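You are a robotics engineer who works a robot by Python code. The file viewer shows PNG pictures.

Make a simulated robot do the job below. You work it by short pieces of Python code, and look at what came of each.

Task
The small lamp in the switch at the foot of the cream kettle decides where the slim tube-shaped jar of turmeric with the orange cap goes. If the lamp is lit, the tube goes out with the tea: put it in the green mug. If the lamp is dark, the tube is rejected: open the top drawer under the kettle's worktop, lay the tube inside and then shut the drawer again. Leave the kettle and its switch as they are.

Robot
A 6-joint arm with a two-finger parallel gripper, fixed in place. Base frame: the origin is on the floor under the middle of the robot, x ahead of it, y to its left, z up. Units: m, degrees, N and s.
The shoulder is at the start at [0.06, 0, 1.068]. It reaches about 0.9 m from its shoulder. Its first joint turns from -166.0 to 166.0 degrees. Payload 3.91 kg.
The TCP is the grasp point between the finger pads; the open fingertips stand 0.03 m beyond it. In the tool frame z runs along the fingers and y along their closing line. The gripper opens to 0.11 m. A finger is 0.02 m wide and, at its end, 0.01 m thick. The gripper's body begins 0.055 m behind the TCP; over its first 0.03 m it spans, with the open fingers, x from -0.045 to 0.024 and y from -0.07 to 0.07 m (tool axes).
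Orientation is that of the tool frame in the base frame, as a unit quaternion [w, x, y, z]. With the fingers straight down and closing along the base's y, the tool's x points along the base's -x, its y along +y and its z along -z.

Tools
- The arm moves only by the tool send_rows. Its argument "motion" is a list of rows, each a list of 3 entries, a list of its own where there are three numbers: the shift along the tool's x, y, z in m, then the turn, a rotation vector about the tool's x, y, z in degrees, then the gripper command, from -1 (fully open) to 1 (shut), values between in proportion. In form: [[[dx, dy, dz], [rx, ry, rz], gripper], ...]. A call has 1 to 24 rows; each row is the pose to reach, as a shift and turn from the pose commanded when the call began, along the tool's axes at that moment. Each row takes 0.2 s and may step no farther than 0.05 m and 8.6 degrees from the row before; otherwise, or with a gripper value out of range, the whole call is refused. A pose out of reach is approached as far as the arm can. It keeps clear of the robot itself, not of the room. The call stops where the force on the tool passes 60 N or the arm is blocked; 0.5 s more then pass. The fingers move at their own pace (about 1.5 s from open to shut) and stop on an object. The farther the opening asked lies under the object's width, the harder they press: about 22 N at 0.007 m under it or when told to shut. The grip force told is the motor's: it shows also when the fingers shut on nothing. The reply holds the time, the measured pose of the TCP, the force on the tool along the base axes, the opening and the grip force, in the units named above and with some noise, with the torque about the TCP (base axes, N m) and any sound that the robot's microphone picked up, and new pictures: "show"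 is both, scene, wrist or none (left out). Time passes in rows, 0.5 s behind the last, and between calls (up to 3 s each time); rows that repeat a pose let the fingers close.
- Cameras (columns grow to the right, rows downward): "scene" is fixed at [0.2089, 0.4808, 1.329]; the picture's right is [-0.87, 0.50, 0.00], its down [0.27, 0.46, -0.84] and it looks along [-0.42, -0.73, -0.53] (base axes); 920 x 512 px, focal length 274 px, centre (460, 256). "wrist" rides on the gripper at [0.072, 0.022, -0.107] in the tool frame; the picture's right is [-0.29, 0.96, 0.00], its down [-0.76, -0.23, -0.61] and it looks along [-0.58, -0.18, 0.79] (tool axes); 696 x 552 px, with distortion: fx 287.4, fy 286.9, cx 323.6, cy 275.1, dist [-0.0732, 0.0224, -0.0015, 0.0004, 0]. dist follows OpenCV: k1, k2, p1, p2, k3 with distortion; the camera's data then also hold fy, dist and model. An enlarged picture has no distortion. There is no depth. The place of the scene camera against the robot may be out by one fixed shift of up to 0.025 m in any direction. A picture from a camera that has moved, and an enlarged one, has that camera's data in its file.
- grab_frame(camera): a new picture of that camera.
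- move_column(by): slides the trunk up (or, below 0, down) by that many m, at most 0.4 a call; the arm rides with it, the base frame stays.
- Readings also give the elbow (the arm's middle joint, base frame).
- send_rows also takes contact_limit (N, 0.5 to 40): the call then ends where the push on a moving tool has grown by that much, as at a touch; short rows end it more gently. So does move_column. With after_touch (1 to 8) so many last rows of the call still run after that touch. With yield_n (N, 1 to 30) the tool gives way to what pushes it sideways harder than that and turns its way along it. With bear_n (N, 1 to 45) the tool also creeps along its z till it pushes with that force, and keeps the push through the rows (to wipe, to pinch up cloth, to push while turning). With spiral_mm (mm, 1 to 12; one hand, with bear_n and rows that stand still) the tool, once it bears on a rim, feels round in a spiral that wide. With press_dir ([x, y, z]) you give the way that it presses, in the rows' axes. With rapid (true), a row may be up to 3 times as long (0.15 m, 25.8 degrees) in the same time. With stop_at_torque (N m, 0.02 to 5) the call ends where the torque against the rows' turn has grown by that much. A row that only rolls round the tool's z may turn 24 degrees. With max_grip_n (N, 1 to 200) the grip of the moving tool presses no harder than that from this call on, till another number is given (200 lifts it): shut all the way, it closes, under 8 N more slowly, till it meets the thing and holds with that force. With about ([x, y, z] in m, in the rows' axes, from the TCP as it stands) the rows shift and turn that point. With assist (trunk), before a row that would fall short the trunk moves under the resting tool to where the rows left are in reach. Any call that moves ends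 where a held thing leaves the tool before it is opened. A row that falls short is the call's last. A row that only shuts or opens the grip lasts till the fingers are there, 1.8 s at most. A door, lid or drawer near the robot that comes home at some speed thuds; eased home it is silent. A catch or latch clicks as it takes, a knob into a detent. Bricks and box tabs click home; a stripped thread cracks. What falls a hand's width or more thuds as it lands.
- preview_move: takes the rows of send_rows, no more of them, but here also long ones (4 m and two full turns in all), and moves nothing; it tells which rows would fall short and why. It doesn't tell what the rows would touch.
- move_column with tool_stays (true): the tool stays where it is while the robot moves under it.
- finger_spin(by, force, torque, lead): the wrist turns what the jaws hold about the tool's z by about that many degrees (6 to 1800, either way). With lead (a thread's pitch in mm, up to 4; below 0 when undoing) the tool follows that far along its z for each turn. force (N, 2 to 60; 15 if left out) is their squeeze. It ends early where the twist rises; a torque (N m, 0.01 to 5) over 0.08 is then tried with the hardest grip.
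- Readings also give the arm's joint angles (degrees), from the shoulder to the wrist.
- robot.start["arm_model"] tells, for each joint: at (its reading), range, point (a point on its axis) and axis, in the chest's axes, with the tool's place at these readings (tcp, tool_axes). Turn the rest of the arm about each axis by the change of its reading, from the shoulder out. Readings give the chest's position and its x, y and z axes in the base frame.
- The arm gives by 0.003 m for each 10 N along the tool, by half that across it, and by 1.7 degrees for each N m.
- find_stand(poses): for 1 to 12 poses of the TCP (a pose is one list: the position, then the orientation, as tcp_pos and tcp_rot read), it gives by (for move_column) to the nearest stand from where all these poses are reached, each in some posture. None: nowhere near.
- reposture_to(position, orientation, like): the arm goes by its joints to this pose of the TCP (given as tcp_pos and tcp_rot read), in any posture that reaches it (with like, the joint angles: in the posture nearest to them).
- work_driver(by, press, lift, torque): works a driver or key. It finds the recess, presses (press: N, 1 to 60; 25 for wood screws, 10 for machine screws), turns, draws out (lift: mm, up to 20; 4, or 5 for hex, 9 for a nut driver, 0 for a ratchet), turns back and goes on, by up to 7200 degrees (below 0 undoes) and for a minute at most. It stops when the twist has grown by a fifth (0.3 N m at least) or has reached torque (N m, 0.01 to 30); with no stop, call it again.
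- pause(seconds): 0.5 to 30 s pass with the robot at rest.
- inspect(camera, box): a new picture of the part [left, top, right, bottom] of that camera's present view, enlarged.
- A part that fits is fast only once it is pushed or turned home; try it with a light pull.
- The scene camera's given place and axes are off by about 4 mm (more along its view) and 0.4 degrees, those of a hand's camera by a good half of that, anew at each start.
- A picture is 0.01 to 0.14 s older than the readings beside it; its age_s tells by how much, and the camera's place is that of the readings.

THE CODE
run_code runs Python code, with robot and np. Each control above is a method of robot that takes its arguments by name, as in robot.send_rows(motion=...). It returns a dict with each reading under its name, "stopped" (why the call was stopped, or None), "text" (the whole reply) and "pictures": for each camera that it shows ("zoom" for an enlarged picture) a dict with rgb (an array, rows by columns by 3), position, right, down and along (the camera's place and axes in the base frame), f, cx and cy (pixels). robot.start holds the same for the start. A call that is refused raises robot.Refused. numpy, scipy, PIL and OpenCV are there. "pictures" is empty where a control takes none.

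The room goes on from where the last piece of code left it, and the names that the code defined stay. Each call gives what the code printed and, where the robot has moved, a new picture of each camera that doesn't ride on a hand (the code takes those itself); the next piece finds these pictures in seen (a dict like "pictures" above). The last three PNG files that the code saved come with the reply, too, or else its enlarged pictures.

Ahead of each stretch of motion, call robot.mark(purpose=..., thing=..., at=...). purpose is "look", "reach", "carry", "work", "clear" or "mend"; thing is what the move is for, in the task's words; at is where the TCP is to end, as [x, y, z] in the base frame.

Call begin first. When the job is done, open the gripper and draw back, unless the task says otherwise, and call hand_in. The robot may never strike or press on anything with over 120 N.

Request:
begin()

```text
The code runs in /workdir/runs/start0.
time: 0.0
tcp_pos: [0.3965, 0.0267, 1.2122]
tcp_rot: [0.0, 0.0, 1.0, 0.0]
wrist_force: [0.2, 0.3, -0.6]
moment: [0.01, 0.01, 0.0]
gripper_width: 0.11
gripper_force: 0.0
joint angles: [-4.4, 4.8, 0.0, 82.9, 0.0, 92.2, 4.4]
elbow: [0.0592, -0.0006, 1.4326]
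trunk travel left (down, up): [-0.508, 0.082]
chest position: [-0.0002, 0.0003, 1.0684]
chest axes: [[1.0, -0.0002, -0.0002], [0.0002, 1.0, -0.0005], [0.0002, 0.0005, 1.0]]
at 0 s; pictures: scene
```

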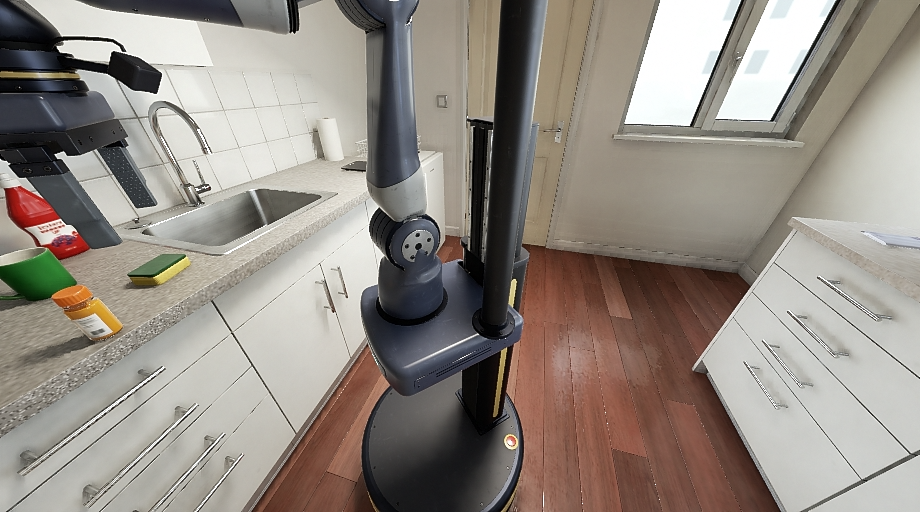

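```python
from PIL import Image
print(robot.start.keys())
print(robot.start['arm_model'])
r=robot.grab_frame(camera='wrist')
print(r['text'])
p=r['pictures']['wrist']
print({k:v for k,v in p.items() if k!='rgb'})
Image.fromarray(p['rgb']).save('w0.png')
w0=p
s0=robot.start['pictures']['scene']
print({k:v for k,v in s0.items() if k!='rgb'})
```

```text
dict_keys(['stopped', 'text', 'time', 'tcp_pos', 'tcp_rot', 'wrist_force', 'moment', 'gripper_width', 'gripper_force', 'joint angles', 'elbow', 'trunk travel left (down, up)', 'chest position', 'chest axes', 'pictures', 'arm_model'])
{'at': [-4.44, 4.82, 0.0, 82.94, 0.0, 92.24, 4.45], 'range': [[-164.0, 164.0], [-84.0, 118.0], [0.0, 0.0], [2.0, 152.0], [-164.0, 164.0], [-115.0, 115.0], [-172.0, 172.0]], 'point': [[0.0598, -0.0004, -0.1655], [0.0597, -0.0005, 0.0002], [0.0689, 0.0001, 0.109], [0.0603, -0.0007, 0.3654], [0.1686, 0.0078, 0.3397], [0.3962, 0.0254, 0.3487], [0.3963, 0.0255, 0.2787]], 'axis': [[0.0002, 0.0005, -1.0], [-0.0774, 0.997, 0.0005], [0.0, 0.0, 0.0], [-0.0774, 0.997, 0.0005], [0.9962, 0.0773, 0.0395], [-0.0774, 0.997, 0.0004], [0.0003, 0.0004, -1.0]], 'slides': [False, False, False, False, False, False, False], 'tcp': [0.3963, 0.0255, 0.1437], 'tool_axes': [[-1.0, 0.0001, -0.0003], [0.0001, 1.0, 0.0004], [0.0003, 0.0004, -1.0]]}
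taken
{'position': array([0.3256, 0.0487, 1.319 ]), 'right': array([ 0.2904,  0.9569, -0.0011]), 'down': array([ 0.76  , -0.23  ,  0.6078]), 'along': array([ 0.5814, -0.1774, -0.7941]), 'f': 287.4, 'cx': 323.6, 'cy': 275.1, 'fy': 286.9, 'dist': array([-0.0732,  0.0224, -0.0015,  0.0004,  0.    ]), 'model': 'radial', 'age_s': 0.027}
{'position': array([0.2089, 0.4808, 1.329 ]), 'right': array([-0.8652,  0.5014,  0.    ]), 'down': array([ 0.2681,  0.4627, -0.845 ]), 'along': array([-0.4237, -0.7311, -0.5348]), 'f': 274.5, 'cx': 460.0, 'cy': 256.0, 'age_s': 0.028}
at 0 s; pictures: w0.png
```

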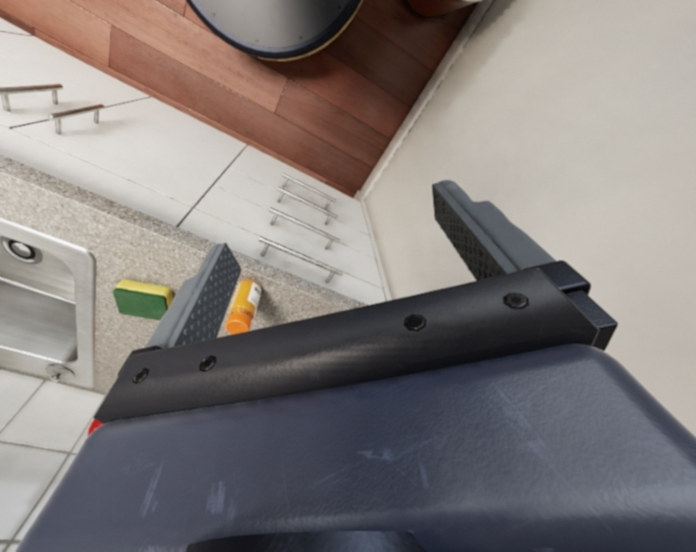

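```python
import cv2
from scipy.spatial.transform import Rotation as Rot
np.set_printoptions(precision=4,suppress=True)
def ray(p,u,v):
    if 'dist' in p and p.get('dist') is not None:
        K=np.array([[p['f'],0,p['cx']],[0,p.get('fy',p['f']),p['cy']],[0,0,1]])
        x,y=cv2.undistortPointsIter(np.array([[[u,v]]],float),K,np.array(p['dist']),None,None,(3,100,1e-9))[0,0]
    else:
        x=(u-p['cx'])/p['f'];y=(v-p['cy'])/p.get('fy',p['f'])
    d=x*np.array(p['right'])+y*np.array(p['down'])+np.array(p['along'])
    return np.array(p['position']),d/np.linalg.norm(d)
def tri(*obs):
    A=np.zeros((3,3));b=np.zeros(3);rs=[]
    for p,u,v in obs:
        o,d=ray(p,u,v);M=np.eye(3)-np.outer(d,d);A+=M;b+=M@o;rs.append((o,M))
    x=np.linalg.solve(A,b)
    return x,[float(np.linalg.norm(M@(x-o))) for o,M in rs]
def onz(p,u,v,z):
    o,d=ray(p,u,v);return o+d*(z-o[2])/d[2]
def proj(p,X):
    X=np.atleast_2d(X)-np.array(p['position'])
    c=np.c_[X@p['right'],X@p['down'],X@p['along']]
    if 'dist' in p and p.get('dist') is not None:
        K=np.array([[p['f'],0,p['cx']],[0,p.get('fy',p['f']),p['cy']],[0,0,1]])
        return cv2.projectPoints(c,np.zeros(3),np.zeros(3),K,np.array(p['dist']))[0][:,0]
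    return np.c_[p['cx']+p['f']*c[:,0]/c[:,2],p['cy']+p.get('fy',p['f'])*c[:,1]/c[:,2]]
def zoom(cam,box,name):
    r=robot.inspect(camera=cam,box=box);p=r['pictures']['zoom'];Image.fromarray(p['rgb']).save(name);print(name,p['rgb'].shape,{k:v for k,v in p.items() if k!='rgb'});return p
z1=zoom('scene',[0,200,200,360],'z1.png')
z2=zoom('wrist',[190,160,390,350],'z2.png')
z3=zoom('scene',[0,330,280,512],'z3.png')
print(tri((s0,71,294),(w0,238,325)))
print(tri((s0,159,264),(w0,140,304)))
```

```text
z1.png (512, 920, 3) {'position': array([0.2089, 0.4808, 1.329 ]), 'right': array([-0.8652,  0.5014,  0.    ]), 'down': array([ 0.2681,  0.4627, -0.845 ]), 'along': array([-0.4237, -0.7311, -0.5348]), 'f': 878.5, 'cx': 1472.0, 'cy': 179.2, 'age_s': 0.028}
z2.png (549, 696, 3) {'position': array([0.3256, 0.0487, 1.319 ]), 'right': array([ 0.2904,  0.9569, -0.0011]), 'down': array([ 0.76  , -0.23  ,  0.6078]), 'along': array([ 0.5814, -0.1774, -0.7941]), 'f': 810.4, 'cx': 446.2, 'cy': 332.6, 'age_s': 0.027}
z3.png (512, 920, 3) {'position': array([0.2089, 0.4808, 1.329 ]), 'right': array([-0.8652,  0.5014,  0.    ]), 'down': array([ 0.2681,  0.4627, -0.845 ]), 'along': array([-0.4237, -0.7311, -0.5348]), 'f': 772.3, 'cx': 1294.1, 'cy': -208.2, 'age_s': 0.028}
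(array([ 0.6047, -0.1734,  1.018 ]), [0.003121050072233262, 0.003121050072233367])
(array([ 0.5627, -0.3665,  0.9546]), [0.0023421850197590023, 0.0023421850197592473])
at 0 s; pictures: z1.png, z2.png, z3.png
```

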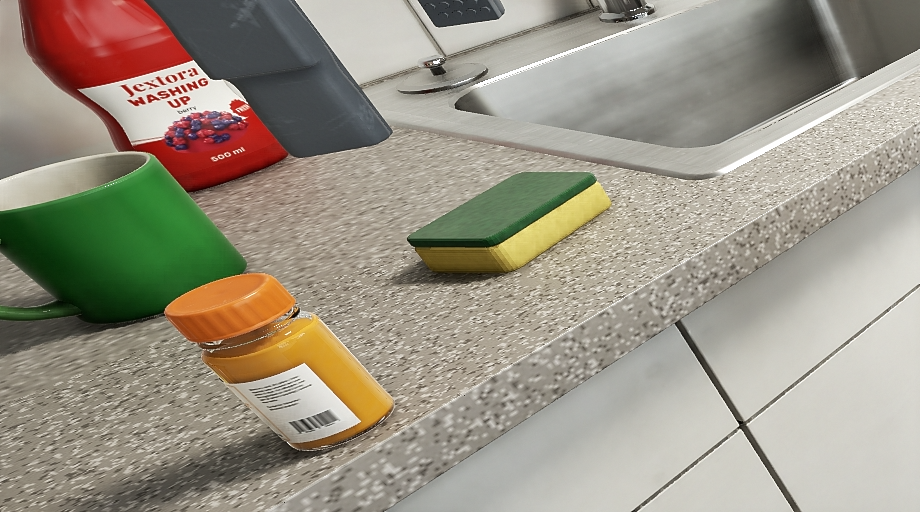

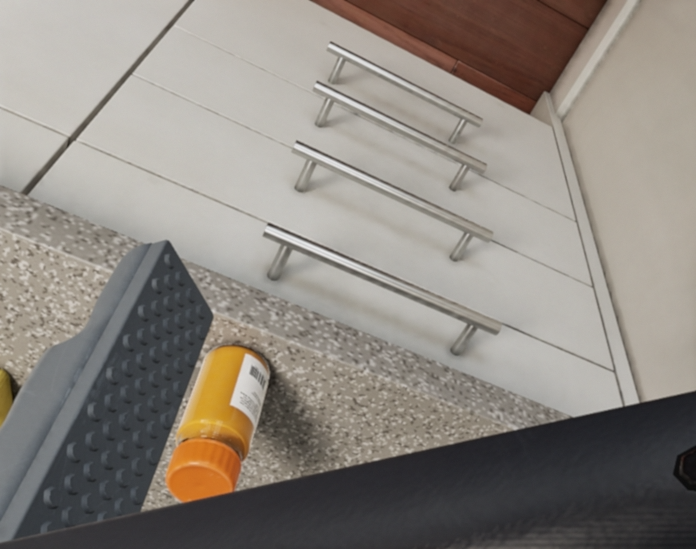

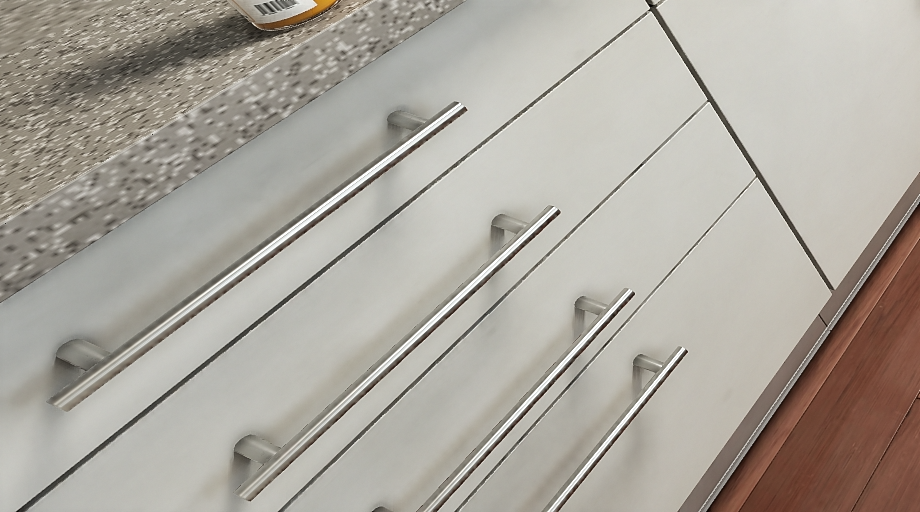

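```python
print('handle end R',tri((z3,461,106),(z2,266,231)))
print('handle end L',tri((z3,59,405),(z2,500,328)))
print('post R',tri((z3,396,120),(z2,274,276)))
print('post L',tri((z3,70,352),(z2,457,351)))
print('h2 R',tri((z3,556,210),(z2,295,147)))
print('h2 L',tri((z3,245,494),(z2,492,235)))
print('gap',tri((z3,652,8),(z2,70,142)))
print('cap',tri((z1,222,294),(z2,198,484)))
print('sponge',tri((z1,494,239),(w0,166,297)))
for uv in [(0,187),(200,269),(570,417)]:
    print('edge bottom',onz(z2,*uv,0.89))
for uv in [(0,231),(110,268),(480,430)]:
    print('edge top',onz(z2,*uv,0.93))
for uv in [(270,511),(600,308),(915,100)]:
    print('edge top s',onz(z1,*uv,0.93))
print('wall', onz(w0,358,195,0),onz(w0,480,10,0))
print('mug', onz(z1,170,300,0.93), onz(z1,70,185,1.025))
```

```text
handle end R (array([ 0.5757, -0.1643,  0.8058]), [0.0013853898212746974, 0.0013853898212745207])
handle end L (array([ 0.7127, -0.0232,  0.8066]), [0.0032569376515755805, 0.003256937651575474])
post R (array([ 0.6159, -0.1761,  0.8031]), [0.002235473392003611, 0.0022354733920036634])
post L (array([ 0.7278, -0.0633,  0.8032]), [0.003184914235703202, 0.003184914235703287])
h2 R (array([ 0.5761, -0.1647,  0.6615]), [0.001559780777925324, 0.0015597807779254716])
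h2 L (array([ 0.7103, -0.0225,  0.6669]), [0.003599131466310976, 0.003599131466310956])
gap (array([ 0.4942, -0.3062,  0.7331]), [0.001056392729496946, 0.0010563927294970318])
cap (array([ 0.6066, -0.1766,  1.0213]), [0.002565004118389921, 0.002565004118390117])
sponge (array([ 0.5569, -0.3047,  0.959 ]), [0.00035402774736329167, 0.0003540277473632994])
edge bottom [ 0.461  -0.2664  0.89  ]
edge bottom [ 0.5466 -0.1807  0.89  ]
edge bottom [0.7393 0.0163 0.89  ]
edge top [ 0.4715 -0.2534  0.93  ]
edge top [ 0.5105 -0.2082  0.93  ]
edge top [ 0.695  -0.0404  0.93  ]
edge top s [ 0.6114 -0.0997  0.93  ]
edge top s [ 0.4963 -0.2224  0.93  ]
edge top s [ 0.2965 -0.4681  0.93  ]
wall [0.8766 0.0519 0.    ] [0.333  0.6159 0.    ]
mug [ 0.7577 -0.3838  0.93  ] [ 0.7483 -0.3789  1.025 ]
at 0 s; pictures: none, as the robot has not moved
```

```python
from scipy.spatial.transform import Slerp
R0=Rot.from_quat([0,1,0,0])
def RR(yaw,pitch,roll=0): return Rot.from_euler('z',yaw,degrees=True)*Rot.from_euler('y',-pitch,degrees=True)*R0*Rot.from_euler('z',roll,degrees=True)
def q2R(q): return Rot.from_quat([q[1],q[2],q[3],q[0]])
def R2q(R):
    q=R.as_quat();return [float(q[3]),float(q[0]),float(q[1]),float(q[2])]
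cmd={'p':np.array(robot.start['tcp_pos']),'R':q2R(robot.start['tcp_rot']),'g':-1.0}
Rs=q2R(robot.start['tcp_rot']);ps=np.array(robot.start['tcp_pos'])
camT={k:Rs.inv().apply(w0[k]) for k in ['right','down','along']};camT['position']=Rs.inv().apply(w0['position']-ps)
def camat(p,R):
    c={k:v for k,v in w0.items() if k!='rgb'}
    for k in ['right','down','along']: c[k]=R.apply(camT[k])
    c['position']=np.array(p)+R.apply(camT['position']);return c
def rows_from(poses):
    out=[]
    for p,R,g in poses:
        out.append([cmd['R'].inv().apply(np.array(p)-cmd['p']).tolist(),np.degrees((cmd['R'].inv()*R).as_rotvec()).tolist(),float(g)])
    return out
def ease(n,a=0.3):
    t=(np.arange(n)+0.5)/n
    v=np.minimum(1,np.minimum(t,1-t)/a+0.1);s=np.cumsum(v);return s/s[-1]
def line(p,R,g=None,v=0.035,w=7.5,n=None):
    p=np.array(p,float);g=cmd['g'] if g is None else g
    d=np.linalg.norm(p-cmd['p']);a=np.degrees((cmd['R'].inv()*R).magnitude())
    if n is None:
        for n in range(2,100):
            m=np.diff(np.r_[0,ease(n)]).max()
            if m*d<=v and m*a<=w:break
    sl=Slerp([0,1],Rot.concatenate([cmd['R'],R]))
    return [(cmd['p']+(p-cmd['p'])*s,sl(min(s,1)),cmd['g']+(g-cmd['g'])*s) for s in ease(n)]
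def send(poses,**kw):
    r=robot.send_rows(motion=rows_from(poses),**kw)
    if r['stopped']:
        cmd['p']=np.array(r['tcp_pos']);cmd['R']=q2R(r['tcp_rot']);cmd['g']=poses[-1][2]
    else:
        cmd['p']=np.array(poses[-1][0]);cmd['R']=poses[-1][1];cmd['g']=poses[-1][2]
    print(r['text']);return r
def wpic(name):
    p=robot.grab_frame(camera='wrist')['pictures']['wrist'];Image.fromarray(p['rgb']).save(name);return p
ang=np.radians(46);U=np.array([np.cos(ang),np.sin(ang),0]);N=np.array([np.sin(ang),-np.cos(ang),0]);Z=np.array([0,0,1.])
def W(u,n,z): return u*U+n*N+z*Z
def un(X): X=np.array(X);return np.array([X@U,X@N,X[2]])
pts=[W(.5,.6,.95),W(.5,.8,.95),W(.5,1.0,.95),W(.5,.9,1.15),W(.62,.7,.95),W(.3,.56,1.0),W(.25,.8,1.0)]
P=[0.47,-0.04,1.17]
for y,pi in [(-15,30),(-20,35),(-30,35)]:
    print(y,pi);print(proj(camat(P,RR(y,pi)),np.array(pts)).round())
print(robot.preview_move(motion=rows_from(line(P,RR(-20,35))))['text'])
z4=zoom('scene',[0,0,320,220],'z4.png')
```

```text
-15 30
[[386. 208.]
 [348. 263.]
 [326. 294.]
 [350. 359.]
 [417. 240.]
 [269. 214.]
 [234. 287.]]
-20 35
[[398. 182.]
 [362. 239.]
 [341. 270.]
 [367. 334.]
 [431. 212.]
 [277. 198.]
 [249. 270.]]
-30 35
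[[430. 166.]
 [398. 228.]
 [381. 261.]
 [409. 325.]
 [472. 194.]
 [303. 195.]
 [287. 267.]]
every row is in reach
z4.png (512, 920, 3) {'position': array([0.2089, 0.4808, 1.329 ]), 'right': array([-0.8652,  0.5014,  0.    ]), 'down': array([ 0.2681,  0.4627, -0.845 ]), 'along': array([-0.4237, -0.7311, -0.5348]), 'f': 638.9, 'cx': 1070.5, 'cy': 595.8, 'age_s': 0.028}
at 0 s; pictures: scene, z4.png
```

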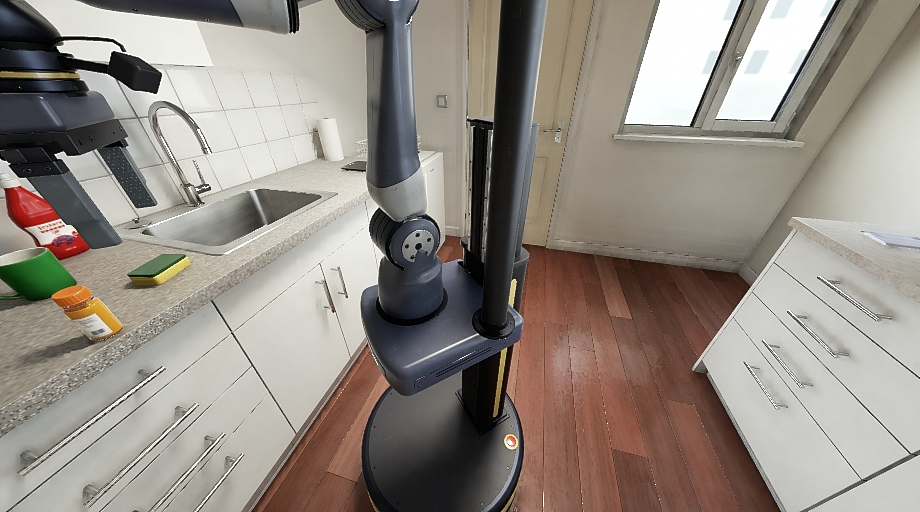

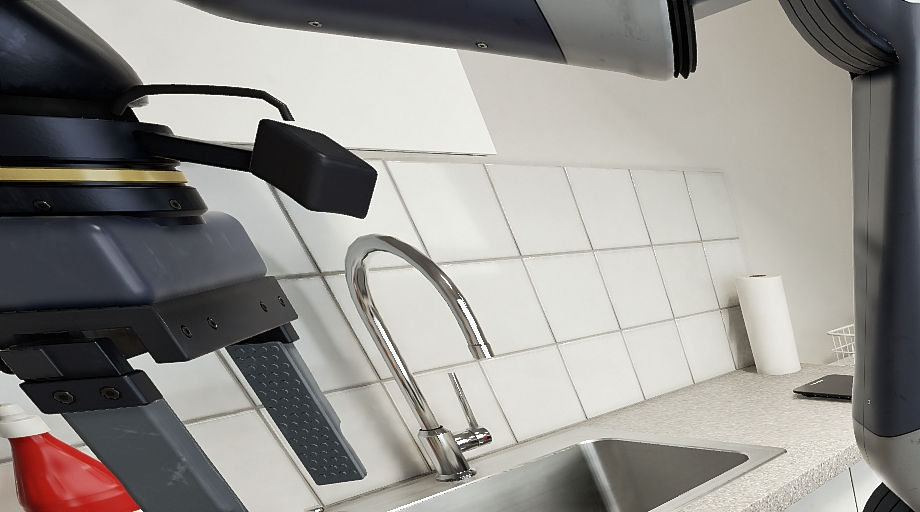

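```python
P=[0.48,-0.04,1.14]
robot.mark(purpose='look',thing='lamp in the switch of the cream kettle',at=P)
r=send(line(P,RR(-22,45)))
w1=wpic('w1.png')
```

```text
time: 2.2
tcp_pos: [0.48, -0.0404, 1.1389]
tcp_rot: [0.373, 0.175, 0.908, -0.073]
wrist_force: [-0.4, 0.0, 0.2]
moment: [0.02, -0.05, 0.01]
gripper_width: 0.11
gripper_force: 0.1
joint angles: [-2.7, 2.1, 0.0, 108.9, -34.2, 31.6, 48.1]
elbow: [0.0455, 0.0026, 1.4358]
joints allow a turn about the tool's z of: [120.0, -220.0]
trunk travel left (down, up): [-0.508, 0.082]
chest position: [-0.0003, 0.0003, 1.0684]
chest axes: [[1.0, 0.0, -0.0002], [0.0, 1.0, -0.0004], [0.0002, 0.0004, 1.0]]
at 2 s; pictures: scene, w1.png
```

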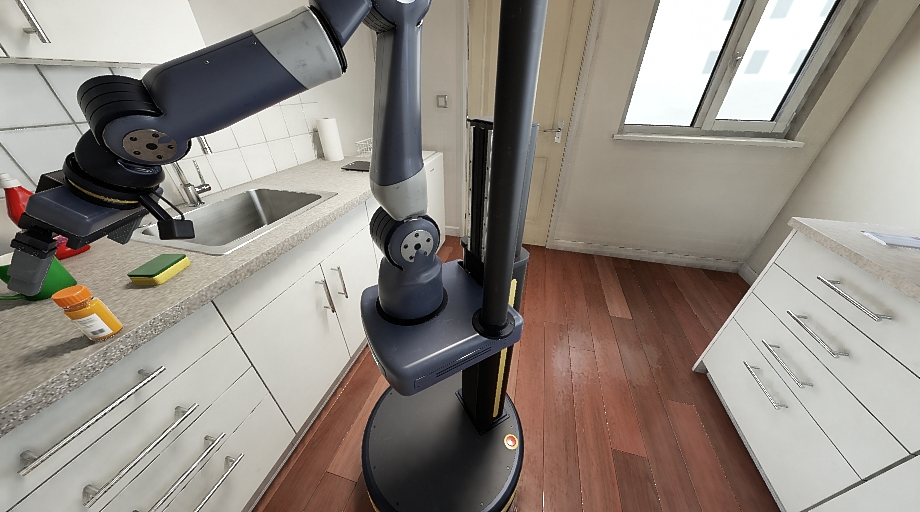

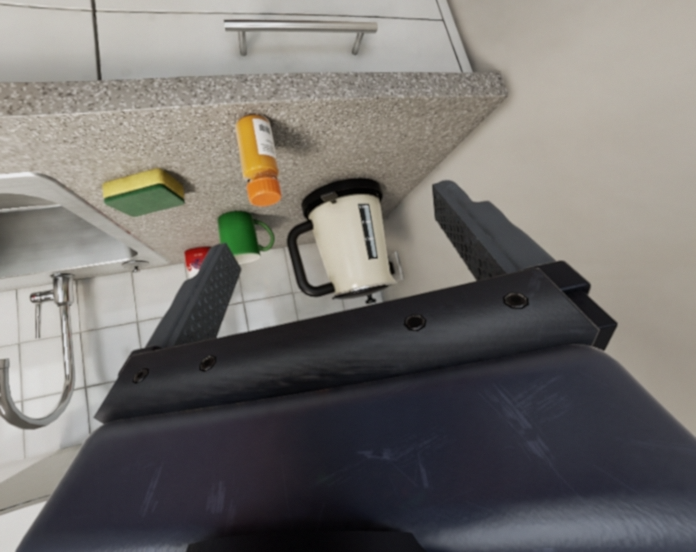

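```python
z5=zoom('wrist',[275,155,385,242],'z5.png')
z6=zoom('wrist',[190,100,430,310],'z6.png')
z7=zoom('wrist',[200,0,400,150],'z7.png')
Image.fromarray(z5['rgb'][::-1,::-1]).save('z5.png')
```

```text
z5.png (549, 696, 3) {'position': array([0.3715, 0.0264, 1.1642]), 'right': array([0.5494, 0.8106, 0.2026]), 'down': array([ 0.0172, -0.2534,  0.9673]), 'along': array([ 0.8353, -0.5279, -0.1532]), 'f': 1779.5, 'cx': 307.9, 'cy': 754.6, 'age_s': 0.028}
z6.png (549, 696, 3) {'position': array([0.3715, 0.0264, 1.1642]), 'right': array([0.5494, 0.8106, 0.2026]), 'down': array([ 0.0172, -0.2534,  0.9673]), 'along': array([ 0.8353, -0.5279, -0.1532]), 'f': 726.6, 'cx': 384.5, 'cy': 458.9, 'age_s': 0.028}
z7.png (549, 696, 3) {'position': array([0.3715, 0.0264, 1.1642]), 'right': array([0.5494, 0.8106, 0.2026]), 'down': array([ 0.0172, -0.2534,  0.9673]), 'along': array([ 0.8353, -0.5279, -0.1532]), 'f': 947.8, 'cx': 431.0, 'cy': 962.6, 'age_s': 0.028}
at 2 s; pictures: z6.png, z7.png, z5.png
```

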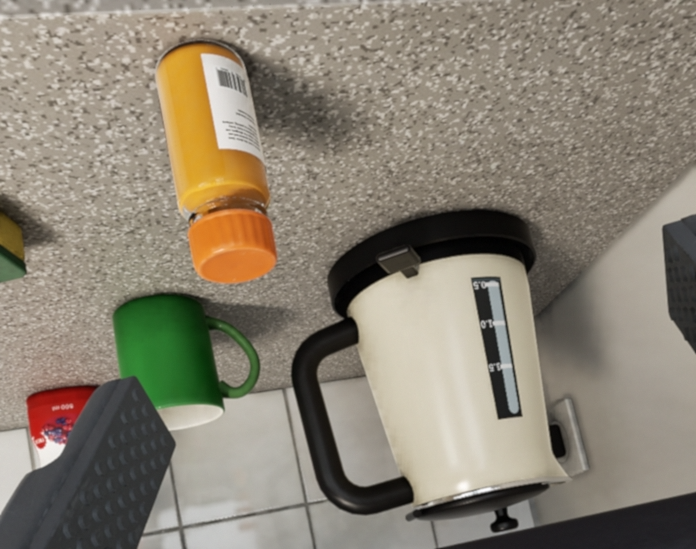

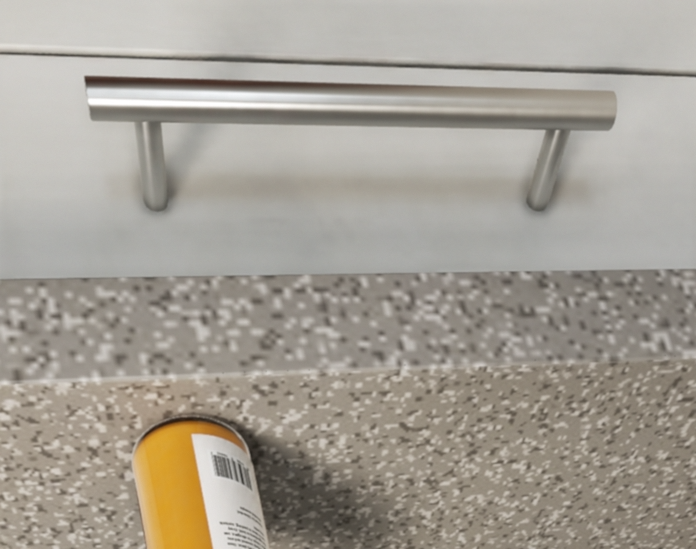

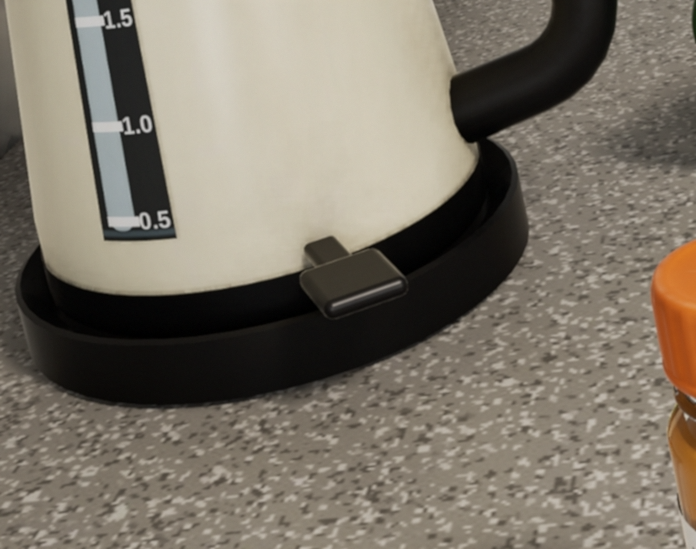

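```python
z8=zoom('wrist',[305,178,355,218],'z8.png')
Image.fromarray(z8['rgb'][::-1,::-1]).save('z8.png')
hR=tri((z7,88,99),(z2,266,231));hL=tri((z7,613,110),(z2,500,328))
pR=tri((z7,156,203),(z2,274,276));pL=tri((z7,537,204),(z2,457,351))
print(hR,hL,pR,pL,sep='\n')
d=hL[0]-hR[0];print(np.degrees(np.arctan2(d[1],d[0])),np.linalg.norm(d))
d=pL[0]-pR[0];print(np.degrees(np.arctan2(d[1],d[0])),np.linalg.norm(d))
cap=tri((z6,235,264),(z2,198,484));print('cap',cap)
for X in [hR,hL,pR,pL,cap]:print(un(X[0]))
z9=zoom('wrist',[215,105,305,215],'z9.png')
z10=zoom('wrist',[330,0,540,130],'z10.png')
```

```text
z8.png (549, 696, 3) {'position': array([0.3715, 0.0264, 1.1642]), 'right': array([0.5494, 0.8106, 0.2026]), 'down': array([ 0.0172, -0.2534,  0.9673]), 'along': array([ 0.8353, -0.5279, -0.1532]), 'f': 3881.4, 'cx': 260.7, 'cy': 1323.0, 'age_s': 0.028}
(array([ 0.576 , -0.1669,  0.8007]), [0.0008314042667245362, 0.0008314042667245999])
(array([ 0.7137, -0.0258,  0.8001]), [0.0012069645177196287, 0.0012069645177196543])
(array([ 0.6066, -0.1717,  0.8144]), [0.000614021315623958, 0.0006140213156238912])
(array([ 0.7219, -0.0648,  0.8054]), [0.0017436740842741434, 0.0017436740842740803])
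45.714023533547625 0.1972225148439964
42.83024299603597 0.15744281290105802
cap (array([ 0.6114, -0.1828,  1.0124]), [0.00019712846453475908, 0.000197128464534882])
[0.28   0.5303 0.8007]
[0.4772 0.5313 0.8001]
[0.2979 0.5557 0.8144]
[0.4548 0.5643 0.8054]
[0.2932 0.5668 1.0124]
z9.png (549, 696, 3) {'position': array([0.3715, 0.0264, 1.1642]), 'right': array([0.5494, 0.8106, 0.2026]), 'down': array([ 0.0172, -0.2534,  0.9673]), 'along': array([ 0.8353, -0.5279, -0.1532]), 'f': 1369.4, 'cx': 659.3, 'cy': 836.4, 'age_s': 0.028}
z10.png (549, 696, 3) {'position': array([0.3715, 0.0264, 1.1642]), 'right': array([0.5494, 0.8106, 0.2026]), 'down': array([ 0.0172, -0.2534,  0.9673]), 'along': array([ 0.8353, -0.5279, -0.1532]), 'f': 898.7, 'cx': -20.3, 'cy': 960.5, 'age_s': 0.028}
at 2 s; pictures: z8.png, z9.png, z10.png
```

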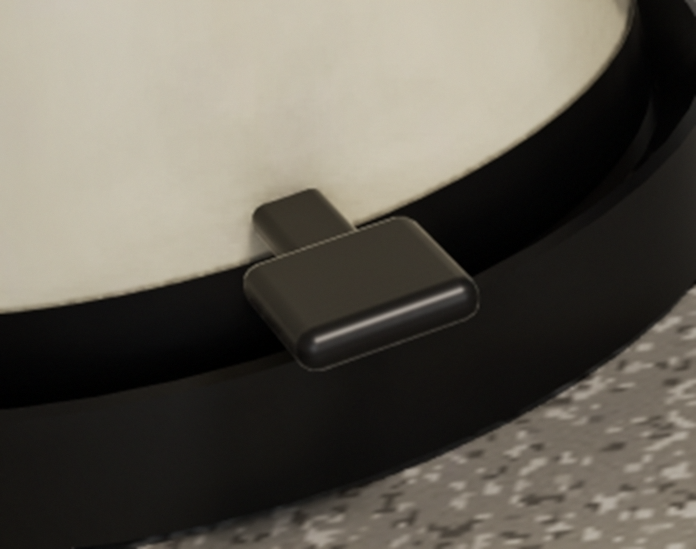

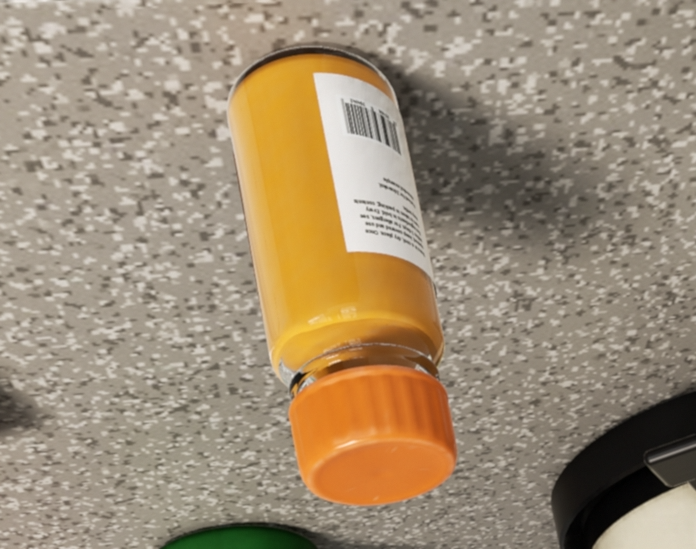

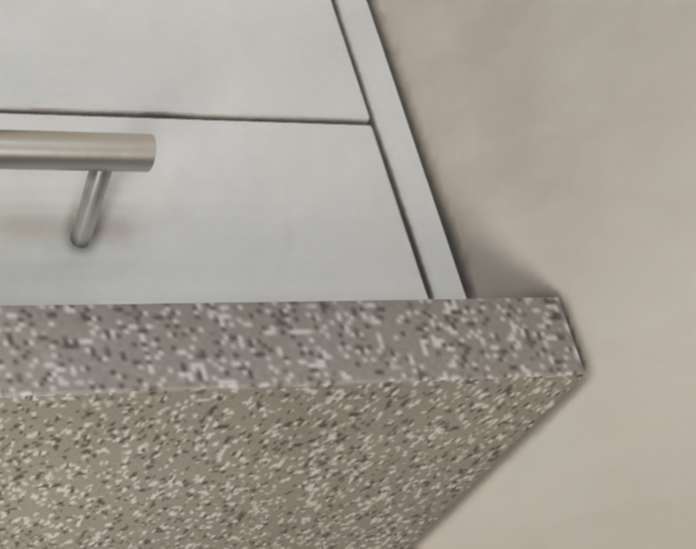

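```python
from scipy.optimize import least_squares
def fitline(obs,a0=46,free=True):
    def res(x):
        a=np.radians(x[2] if free else a0);u=np.array([np.cos(a),np.sin(a),0]);P0=W(0.38,x[0],x[1]);o=[]
        for p,c,r in obs:
            O,d=ray(p,c,r);m=np.cross(d,u);m/=np.linalg.norm(m);o.append((O-P0)@m)
        return o
    s=least_squares(res,[0.53,0.85,a0]);return s.x,np.abs(s.fun).max()
print('top edge',fitline([(z2,0,231),(z2,110,268),(z2,300,345),(z7,0,383),(z7,690,365),(z10,580,374)]))
print('bottom edge',fitline([(z2,0,187),(z2,200,269),(z2,570,417),(z7,0,280),(z7,690,269),(z10,560,297)]))
print('drawer gap',fitline([(z2,78,142),(z2,255,220),(z2,612,371),(z7,0,52),(z7,690,74),(z10,370,123)]))
print('bar',fitline([(z2,266,231),(z2,500,328),(z7,88,98.5),(z7,610,110.5)]))
# arm model
am=robot.start['arm_model'];idx=[0,1,3,4,5,6]
def fk(q,cz=1.0684):
    R=Rot.identity();t=np.zeros(3);pts=[]
    for i,a in zip(idx,q):
        pt=np.array(am['point'][i]);ax=np.array(am['axis'][i]);ax/=np.linalg.norm(ax)
        pts.append(R.apply(pt)+t+[0,0,cz])
        Ri=Rot.from_rotvec(ax*np.radians(a-am['at'][i]));t=R.apply(pt-Ri.apply(pt))+t;R=R*Ri
    return R.apply(am['tcp'])+t+[0,0,cz],R*Rot.from_matrix(np.array(am['tool_axes']).T),pts
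def ik(p,R,q0):
    def f(q):
        a,b,_=fk(q);return np.r_[a-p,0.3*(b*R.inv()).as_rotvec()]
    s=least_squares(f,q0,x_scale=30);return s.x,np.linalg.norm(s.fun)
def q6(r): return np.array(r['joint angles'])[idx]
def trace(poses,q,every=2):
    for i,(p,R,g) in enumerate(poses):
        q,e=ik(p,R,q)
        if i%every==0 or i==len(poses)-1:
            pts=fk(q)[2];print(i,q.round(),round(e,4),'tcp',un(p).round(3),'wrist',un(pts[4]).round(2),'elbow',un(pts[2]).round(2))
    return q
print(fk(q6(r))[0],r['tcp_pos'])
Rh=RR(-44,65,-90)
q=trace(line(W(.379,.46,.83),Rh),q6(r))
q=trace([(W(.379,n,.807),Rh,0) for n in np.linspace(.517,.237,8)],q,1)
```

```text
top edge (array([ 0.5255,  0.9175, 45.4373]), np.float64(0.0016235604681673096))
bottom edge (array([ 0.5349,  0.869 , 45.4685]), np.float64(0.0005158537692087792))
drawer gap (array([ 0.5697,  0.7296, 45.5042]), np.float64(0.0010733925983180059))
bar (array([ 0.5274,  0.8052, 45.8126]), np.float64(0.0005719660570810091))
[ 0.4796 -0.0412  1.1396] [0.48, -0.0404, 1.1389]
0 [ -3.   3. 109. -37.  31.  50.] 0.0 tcp [0.306 0.375 1.134] wrist [0.25 0.24 1.28] elbow [0.03 0.04 1.43]
2 [ -5.   8. 110. -48.  30.  55.] 0.0 tcp [0.313 0.383 1.105] wrist [0.27 0.24 1.25] elbow [0.06 0.06 1.43]
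4 [ -7.  18. 111. -69.  30.  67.] 0.0 tcp [0.325 0.397 1.053] wrist [0.3  0.25 1.19] elbow [0.11 0.1  1.42]
6 [ -9.  29. 109. -88.  34.  76.] 0.0 tcp [0.339 0.413 0.999] wrist [0.32 0.26 1.13] elbow [0.16 0.14 1.4 ]
8 [ -10.   41.  106. -100.   41.   79.] 0.0 tcp [0.352 0.428 0.944] wrist [0.34 0.26 1.06] elbow [0.22 0.17 1.36]
10 [ -11.   53.  101. -108.   48.   76.] 0.0 tcp [0.365 0.443 0.889] wrist [0.36 0.27 0.99] elbow [0.27 0.2  1.31]
12 [ -12.   63.   96. -112.   53.   72.] 0.0 tcp [0.375 0.455 0.848] wrist [0.37 0.27 0.94] elbow [0.3  0.22 1.26]
14 [ -12.   66.   93. -114.   55.   70.] 0.0 tcp [0.379 0.46  0.83 ] wrist [0.38 0.27 0.92] elbow [0.31 0.22 1.24]
0 [  -6.   71.   85. -118.   51.   67.] 0.0 tcp [0.379 0.517 0.807] wrist [0.38 0.33 0.89] elbow [0.3  0.26 1.21]
1 [ -10.   70.   90. -116.   55.   70.] 0.0 tcp [0.379 0.477 0.807] wrist [0.38 0.29 0.89] elbow [0.31 0.24 1.22]
2 [ -14.   69.   94. -114.   57.   73.] 0.0 tcp [0.379 0.437 0.807] wrist [0.38 0.25 0.89] elbow [0.32 0.22 1.22]
3 [ -20.   69.   98. -110.   60.   76.] 0.0 tcp [0.379 0.397 0.807] wrist [0.38 0.21 0.89] elbow [0.34 0.19 1.23]
4 [ -25.   69.  101. -106.   62.   79.] 0.0 tcp [0.379 0.357 0.807] wrist [0.38 0.17 0.89] elbow [0.35 0.16 1.23]
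5 [ -31.   68.  103. -100.   63.   80.] 0.0 tcp [0.379 0.317 0.807] wrist [0.38 0.13 0.89] elbow [0.36 0.13 1.23]
6 [-38.  68. 104. -95.  64.  82.] 0.0 tcp [0.379 0.277 0.807] wrist [0.38 0.09 0.89] elbow [0.37 0.09 1.23]
7 [-45.  68. 105. -88.  65.  82.] 0.0 tcp [0.379 0.237 0.807] wrist [0.38 0.05 0.89] elbow [0.37 0.05 1.23]
at 2 s; pictures: none, as the robot has not moved
```

```python
ang=np.radians(45.5);U=np.array([np.cos(ang),np.sin(ang),0]);N=np.array([np.sin(ang),-np.cos(ang),0]);YAW=-44.5
for X in [hR,hL,pR,pL,cap]:print(un(X[0]))
print('bar',fitline([(z2,266,231),(z2,500,328),(z7,88,98.5),(z7,610,110.5)]))
qq=np.array([-20,40,110,-120,55,150.])
for yaw,pit,roll in [(-44.5,80,0),(-44.5,70,0),(-44.5,60,0),(-55,75,0),(-65,75,0),(-44.5,80,180)]:
    q0=qq.copy(); q0[5]-=roll
    qg,e=ik(W(.298,.564,.965),RR(yaw,pit,roll),q0)
    print(yaw,pit,roll,qg.round(),round(e,4))
for yaw,pit,roll in [(-44.5,-10,0),(-44.5,-20,0),(-44.5,-30,0)]:
    qg,e=ik(W(.33,.39,.77),RR(yaw,pit,roll),np.array([0,50,100,0,30,40.]))
    print(yaw,pit,roll,qg.round(),round(e,4))
```

```text
[0.2846 0.5278 0.8007]
[0.4818 0.5271 0.8001]
[0.3027 0.553  0.8144]
[0.4598 0.5604 0.8054]
[0.2981 0.5642 1.0124]
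bar (array([ 0.5241,  0.8052, 45.8126]), np.float64(0.0005719675927662482))
-44.5 80 0 [   6.   53.   98. -134.   59.  159.] 0.0
-44.5 70 0 [   7.   49.   97. -126.   46.  151.] 0.0
-44.5 60 0 [   8.   45.   95. -113.   34.  137.] 0.0
-55 75 0 [   3.   53.   92. -114.   57.  148.] 0.0
-65 75 0 [   0.   55.   86. -101.   63.  141.] 0.0
-44.5 80 180 [   6.   53.   98. -134.   59.  -21.] 0.0
-44.5 -10 0 [ 7. 63. 82.  9. 44. 30.] 0.0
-44.5 -20 0 [10. 66. 75. 14. 56. 25.] 0.0
-44.5 -30 0 [12. 71. 68. 17. 68. 23.] 0.0
at 2 s; pictures: none, as the robot has not moved
```

```python
Rh=RR(YAW,65,-90);dh=Rh.apply([0,0,1])
bar=W(.383,.526,.803)
robot.mark(purpose='reach',thing='handle of the top drawer',at=(bar-0.012*dh).tolist())
r=send(line(bar-0.07*dh,Rh,0.27))
w2=wpic('w2.png')
print(proj(w2,np.array([hR[0],hL[0],pR[0],pL[0],bar])))
```

```text
time: 6.1
tcp_pos: [0.5989, -0.0512, 0.8321]
tcp_rot: [0.208, -0.325, 0.778, -0.496]
wrist_force: [-0.9, -0.3, -0.4]
moment: [0.01, -0.02, 0.01]
gripper_width: 0.0411
gripper_force: 0.1
joint angles: [-11.0, 66.1, 0.0, 92.9, -113.7, 54.7, 68.8]
elbow: [0.3752, 0.0619, 1.2426]
joints allow a turn about the tool's z of: [100.0, -240.0]
trunk travel left (down, up): [-0.508, 0.082]
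chest position: [0.0011, 0.0005, 1.0689]
chest axes: [[1.0, 0.0, -0.001], [0.0, 1.0, -0.0006], [0.001, 0.0006, 1.0]]
[[262.456   18.1622]
 [356.9696 305.9288]
 [243.4027  75.8677]
 [328.2051 271.8591]
 [320.2733 203.5451]]
at 6 s; pictures: scene, w2.png
```

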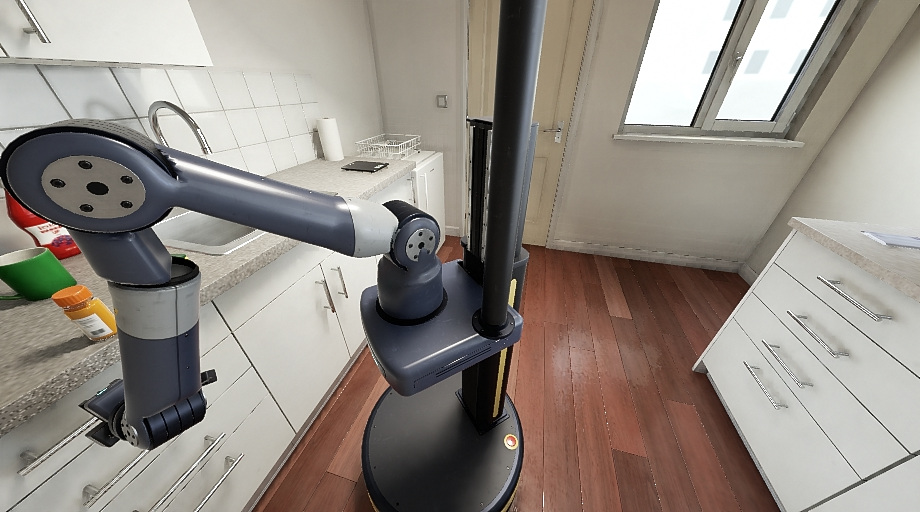

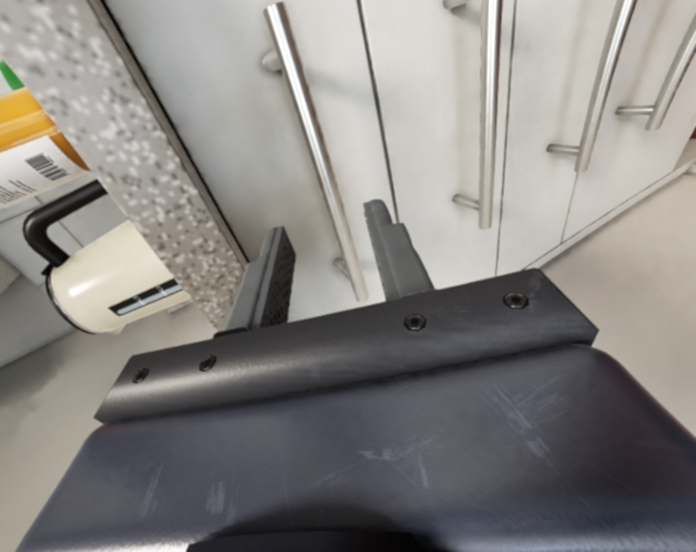

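```python
z11=zoom('wrist',[200,0,440,310],'z11.png')
for nm,ob in [('R',[(z7,88,99),(z2,266,231),(w2,274,7)]),('L',[(z7,613,110),(z2,500,328),(w2,363,298)]),('pR',[(z7,156,203),(z2,274,276),(w2,268,62)]),('pL',[(z7,537,204),(z2,457,351),(w2,337,262)])]:
    X,e=tri(*ob);print(nm,un(X),e)
print('bar',fitline([(z2,266,231),(z2,500,328),(z7,88,98.5),(z7,610,110.5),(w2,274,7),(w2,363,298),(w2,320,155)]))
print('top edge',fitline([(z2,0,231),(z2,110,268),(z2,300,345),(z7,0,383),(z7,690,365),(z10,580,374),(w2,92,172),(w2,190,298)]))
print('bottom edge',fitline([(z2,0,187),(z2,200,269),(z2,570,417),(z7,0,280),(z7,690,269),(z10,560,297),(w2,88,0),(w2,243,266)]))
print('drawer gap',fitline([(z2,78,142),(z2,255,220),(z2,612,371),(z7,0,52),(z7,690,74),(z10,370,123),(w2,359,0),(w2,396,220)]))
Rm=q2R(r['tcp_rot']);pm=np.array(r['tcp_pos'])
print(proj(w2,pm+Rm.apply([[.01,-.0205,.03],[-.01,-.0205,.03],[.01,.0205,.03],[-.01,.0205,.03],[0,0,.07]])))
```

```text
z11.png (549, 696, 3) {'position': array([ 0.471 , -0.0275,  0.8557]), 'right': array([-0.0846,  0.4898, -0.8678]), 'down': array([0.2096, 0.8601, 0.4651]), 'along': array([ 0.9741, -0.1426, -0.1754]), 'f': 483.9, 'cx': 354.7, 'cy': 489.2, 'age_s': 0.04}
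R [0.2836 0.5333 0.7922] [0.0006898770202205086, 0.0021570147461429335, 0.0025659782137330174]
L [0.4866 0.5349 0.7895] [0.0009757669735939378, 0.001994157989282555, 0.0012634210414125193]
pR [0.3027 0.5687 0.7939] [0.001751101935004502, 0.002481680614145075, 0.0030628908912503656]
pL [0.4654 0.5724 0.7907] [0.0014053115471359728, 0.002898393853662144, 0.0018643534333428865]
bar (array([ 0.5342,  0.7907, 45.846 ]), np.float64(0.0014919833844852764))
top edge (array([ 0.5322,  0.9072, 45.0725]), np.float64(0.0020682835292626573))
bottom edge (array([ 0.5333,  0.867 , 45.4374]), np.float64(0.0007473852970279562))
drawer gap (array([ 0.5733,  0.7193, 45.4289]), np.float64(0.0012106319953589552))
[[277.9873 227.2688]
 [291.1055 256.898 ]
 [352.4911 206.6285]
 [360.8719 239.0695]
 [320.5748 203.3156]]
at 6 s; pictures: z11.png
```

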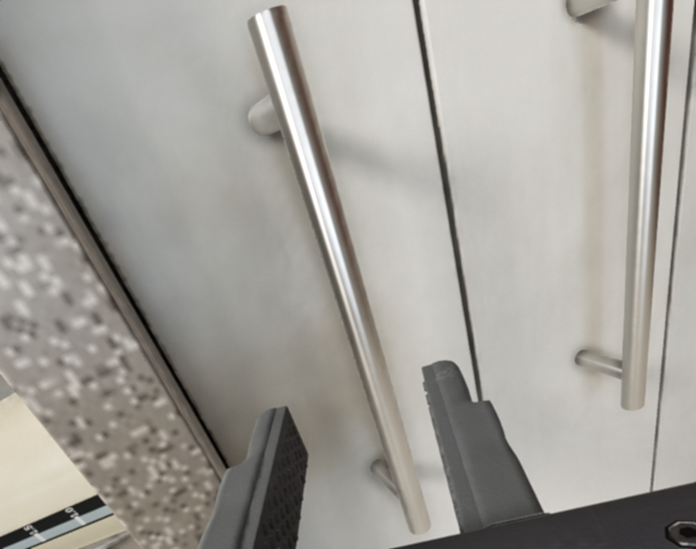

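```python
poses={'0':(ps,Rs),'1':(np.array([0.48,-0.0404,1.1389]),q2R([0.373,0.175,0.908,-0.073])),'2':(pm,Rm)}
Mc=np.c_[camT['right'],camT['down'],camT['along']]
def toolof(p):
    R=Rot.from_matrix(np.c_[p['right'],p['down'],p['along']]@np.linalg.inv(Mc));return np.array(p['position'])-R.apply(camT['position']),R
def corr(p,x):
    c={k:v for k,v in p.items() if k!='rgb'}
    if np.allclose(p['position'],s0['position']):
        dR=Rot.from_rotvec(x[9:12]);c['position']=p['position']+x[6:9]
    else:
        _,R=toolof(p);dR=Rot.from_rotvec(R.apply(x[3:6]));c['position']=p['position']+R.apply(x[:3])
    for k in ['right','down','along']:c[k]=dR.apply(p[k])
    return c
PT={'R':[(z7,88,99),(z2,266,231),(z11,267,13),(z3,461,106)],
'L':[(z7,611,110),(z2,500,328),(z11,421,529),(z3,59,405)],
'pR':[(z7,156,203),(z2,274,276),(z11,262,119),(z3,396,120)],
'pL':[(z7,537,204),(z2,457,351),(z11,378,467),(z3,70,352)],
'h2L':[(z3,245,494),(z2,492,235),(z11,633,406)],
'h2R':[(z3,556,210),(z2,295,147)],
'h2pL':[(z2,456,257),(z11,581,358),(z3,246,446)],
'gap':[(z3,652,8),(z2,70,142),(w1,95,12)],
'gapL':[(z2,613,371),(z10,371,123)],
'cap':[(z9,376,472),(z2,198,484),(z1,222,294)]}
names=list(PT)
FT=[(w2,284,227,1,-.02055),(w2,295,255,-1,-.02055),(w2,363,203,1,.02055),(w1,226,244,1,-.055),(w1,241,268,-1,-.055),(w1,432,185,1,.055),(w1,436,221,-1,.055)]
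def res(x):
    o=list(x[:3]/.0025)+list(x[3:6]/np.radians(.3))+list(x[6:9]/.012)+list(x[9:12]/np.radians(.4))
    o+=[(x[12]-.01)/.002,x[13]/.0015,(x[14]-.03)/.003]
    for p,u,v,sx,y in FT:
        t,R=toolof(p);X=t+R.apply([sx*x[12],y+np.sign(y)*x[13],x[14]]);o+=list((proj(corr(p,x),X)[0]-[u,v])/1.2)
    for i,nm in enumerate(names):
        X=x[15+3*i:18+3*i]
        for p,u,v in PT[nm]:o+=list((proj(corr(p,x),X)[0]-[u,v])/(p['f']/287*0.8))
    return np.array(o)
x0=np.r_[np.zeros(12),.01,0,.03,np.concatenate([tri(*PT[n])[0] for n in names])]
s=least_squares(res,x0,x_scale=0.01);cal=s.x
print(cal[:15],np.sqrt(np.mean(s.fun**2)),np.abs(s.fun).max())
for i,nm in enumerate(names):print(nm,un(cal[15+3*i:18+3*i]))
C=lambda p:corr(p,cal)
print('top edge',fitline([(C(a),b,c) for a,b,c in [(z2,0,231),(z2,110,268),(z2,300,345),(z7,0,383),(z7,690,365),(z10,580,374),(w2,92,172),(w2,190,298)]]))
print('bottom edge',fitline([(C(a),b,c) for a,b,c in [(z2,0,187),(z2,200,269),(z2,570,417),(z7,0,280),(z7,690,269),(z10,560,297),(w2,88,0),(w2,243,266)]]))
print('drawer gap',fitline([(C(a),b,c) for a,b,c in [(z2,78,142),(z2,255,220),(z2,612,371),(z7,0,52),(z7,690,74),(z10,370,123),(w2,359,0),(w2,396,220)]]))
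```

```text
[ 0.0002 -0.0017  0.0002  0.0031  0.0014  0.0038 -0.0015 -0.0024 -0.0074
 -0.0019  0.003  -0.0013  0.0094  0.0008  0.0285] 0.5040089687184085 1.5088582209222305
R [0.2805 0.5329 0.7937]
L [0.4802 0.5324 0.7947]
pR [0.3001 0.5704 0.7936]
pL [0.4611 0.5715 0.7937]
h2L [0.4785 0.5314 0.653 ]
h2R [0.2801 0.5329 0.6494]
h2pL [0.4604 0.5706 0.6504]
gap [0.1204 0.5733 0.7201]
gapL [0.6259 0.5653 0.7332]
cap [0.2944 0.5658 1.0121]
top edge (array([ 0.5318,  0.9089, 45.145 ]), np.float64(0.0018273735111055))
bottom edge (array([ 0.533 ,  0.8688, 45.4085]), np.float64(0.0012605662865643916))
drawer gap (array([ 0.5721,  0.7229, 45.3717]), np.float64(0.0015711718588772325))
at 6 s; pictures: none, as the robot has not moved
```

```python
bar=W(.381,.533,.794)
G=bar-0.012*dh
robot.mark(purpose='reach',thing='handle of the top drawer',at=G.tolist())
r=send(line(G,Rh,0.27,v=0.02))
if not r['stopped'] and np.linalg.norm(r['wrist_force'])<4:
    r=send([(G,Rh,1.0)])
w3=wpic('w3.png')
```

```text
time: 7.6
tcp_pos: [0.6404, -0.0949, 0.7983]
tcp_rot: [0.208, -0.325, 0.778, -0.496]
wrist_force: [0.6, 0.3, -0.9]
moment: [0.0, -0.03, 0.02]
gripper_width: 0.0411
gripper_force: 0.1
joint angles: [-4.5, 72.7, 0.0, 83.3, -118.4, 51.2, 66.9]
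elbow: [0.3976, 0.0261, 1.2073]
joints allow a turn about the tool's z of: [100.0, -240.0]
trunk travel left (down, up): [-0.508, 0.082]
chest position: [0.0012, 0.0004, 1.0689]
chest axes: [[1.0, 0.0, -0.0011], [0.0, 1.0, -0.0005], [0.0011, 0.0005, 1.0]]
time: 8.5
tcp_pos: [0.6401, -0.0958, 0.7998]
tcp_rot: [0.209, -0.324, 0.778, -0.497]
wrist_force: [0.7, -1.9, 4.5]
mean force: [0.87, -0.89, 2.02]
moment: [0.01, -0.05, 0.06]
gripper_width: 0.012
gripper_force: 21.9
joint angles: [-4.4, 72.7, 0.0, 83.2, -118.5, 51.2, 66.8]
elbow: [0.3976, 0.024, 1.2052]
joints allow a turn about the tool's z of: [100.0, -240.0]
trunk travel left (down, up): [-0.508, 0.082]
chest position: [0.0011, 0.0002, 1.069]
chest axes: [[1.0, -0.0001, -0.001], [0.0001, 1.0, -0.0004], [0.001, 0.0004, 1.0]]
at 9 s; pictures: scene, w3.png
```

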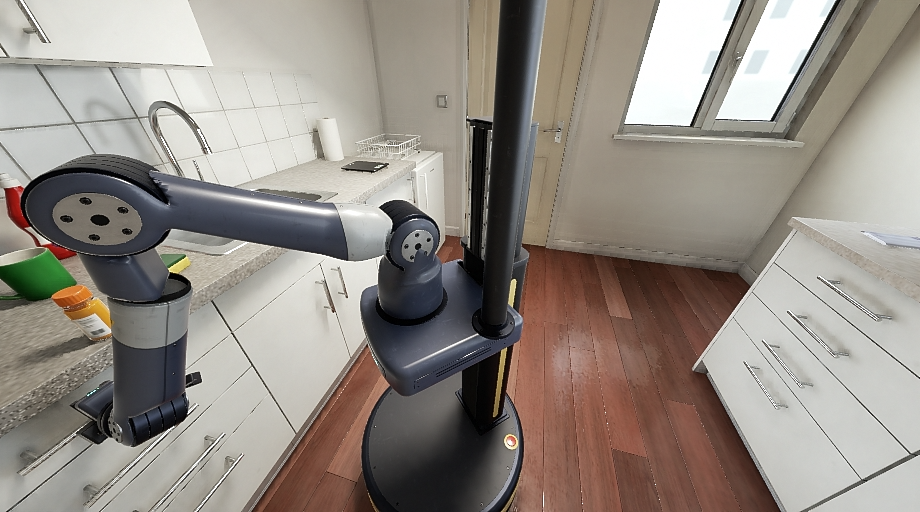

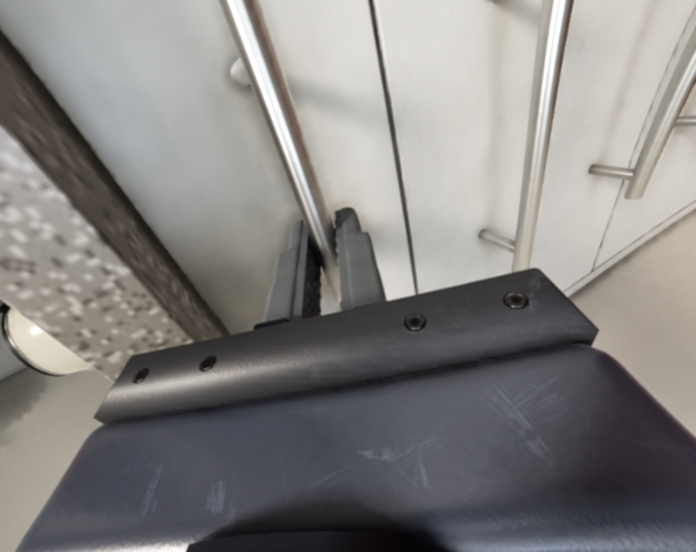

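```python
G2=G-0.27*N+0.001*Z
robot.mark(purpose='work',thing='top drawer: pull it open',at=G2.tolist())
r=send(line(G2,Rh,1.0,n=20))
w4=wpic('w4.png')
```

```text
time: 12.8
tcp_pos: [0.4486, 0.0956, 0.8001]
tcp_rot: [0.21, -0.325, 0.777, -0.496]
wrist_force: [8.0, 2.4, -1.4]
moment: [0.08, -0.12, -0.09]
gripper_width: 0.012
gripper_force: 21.7
joint angles: [-41.3, 69.4, 0.0, 103.8, -91.1, 64.8, 82.9]
elbow: [0.3091, 0.2187, 1.2234]
joints allow a turn about the tool's z of: [90.0, -250.0]
trunk travel left (down, up): [-0.508, 0.082]
chest position: [-0.0002, 0.0007, 1.0683]
chest axes: [[1.0, 0.0, -0.0013], [0.0, 1.0, -0.0015], [0.0013, 0.0015, 1.0]]
at 13 s; pictures: scene, w4.png
```

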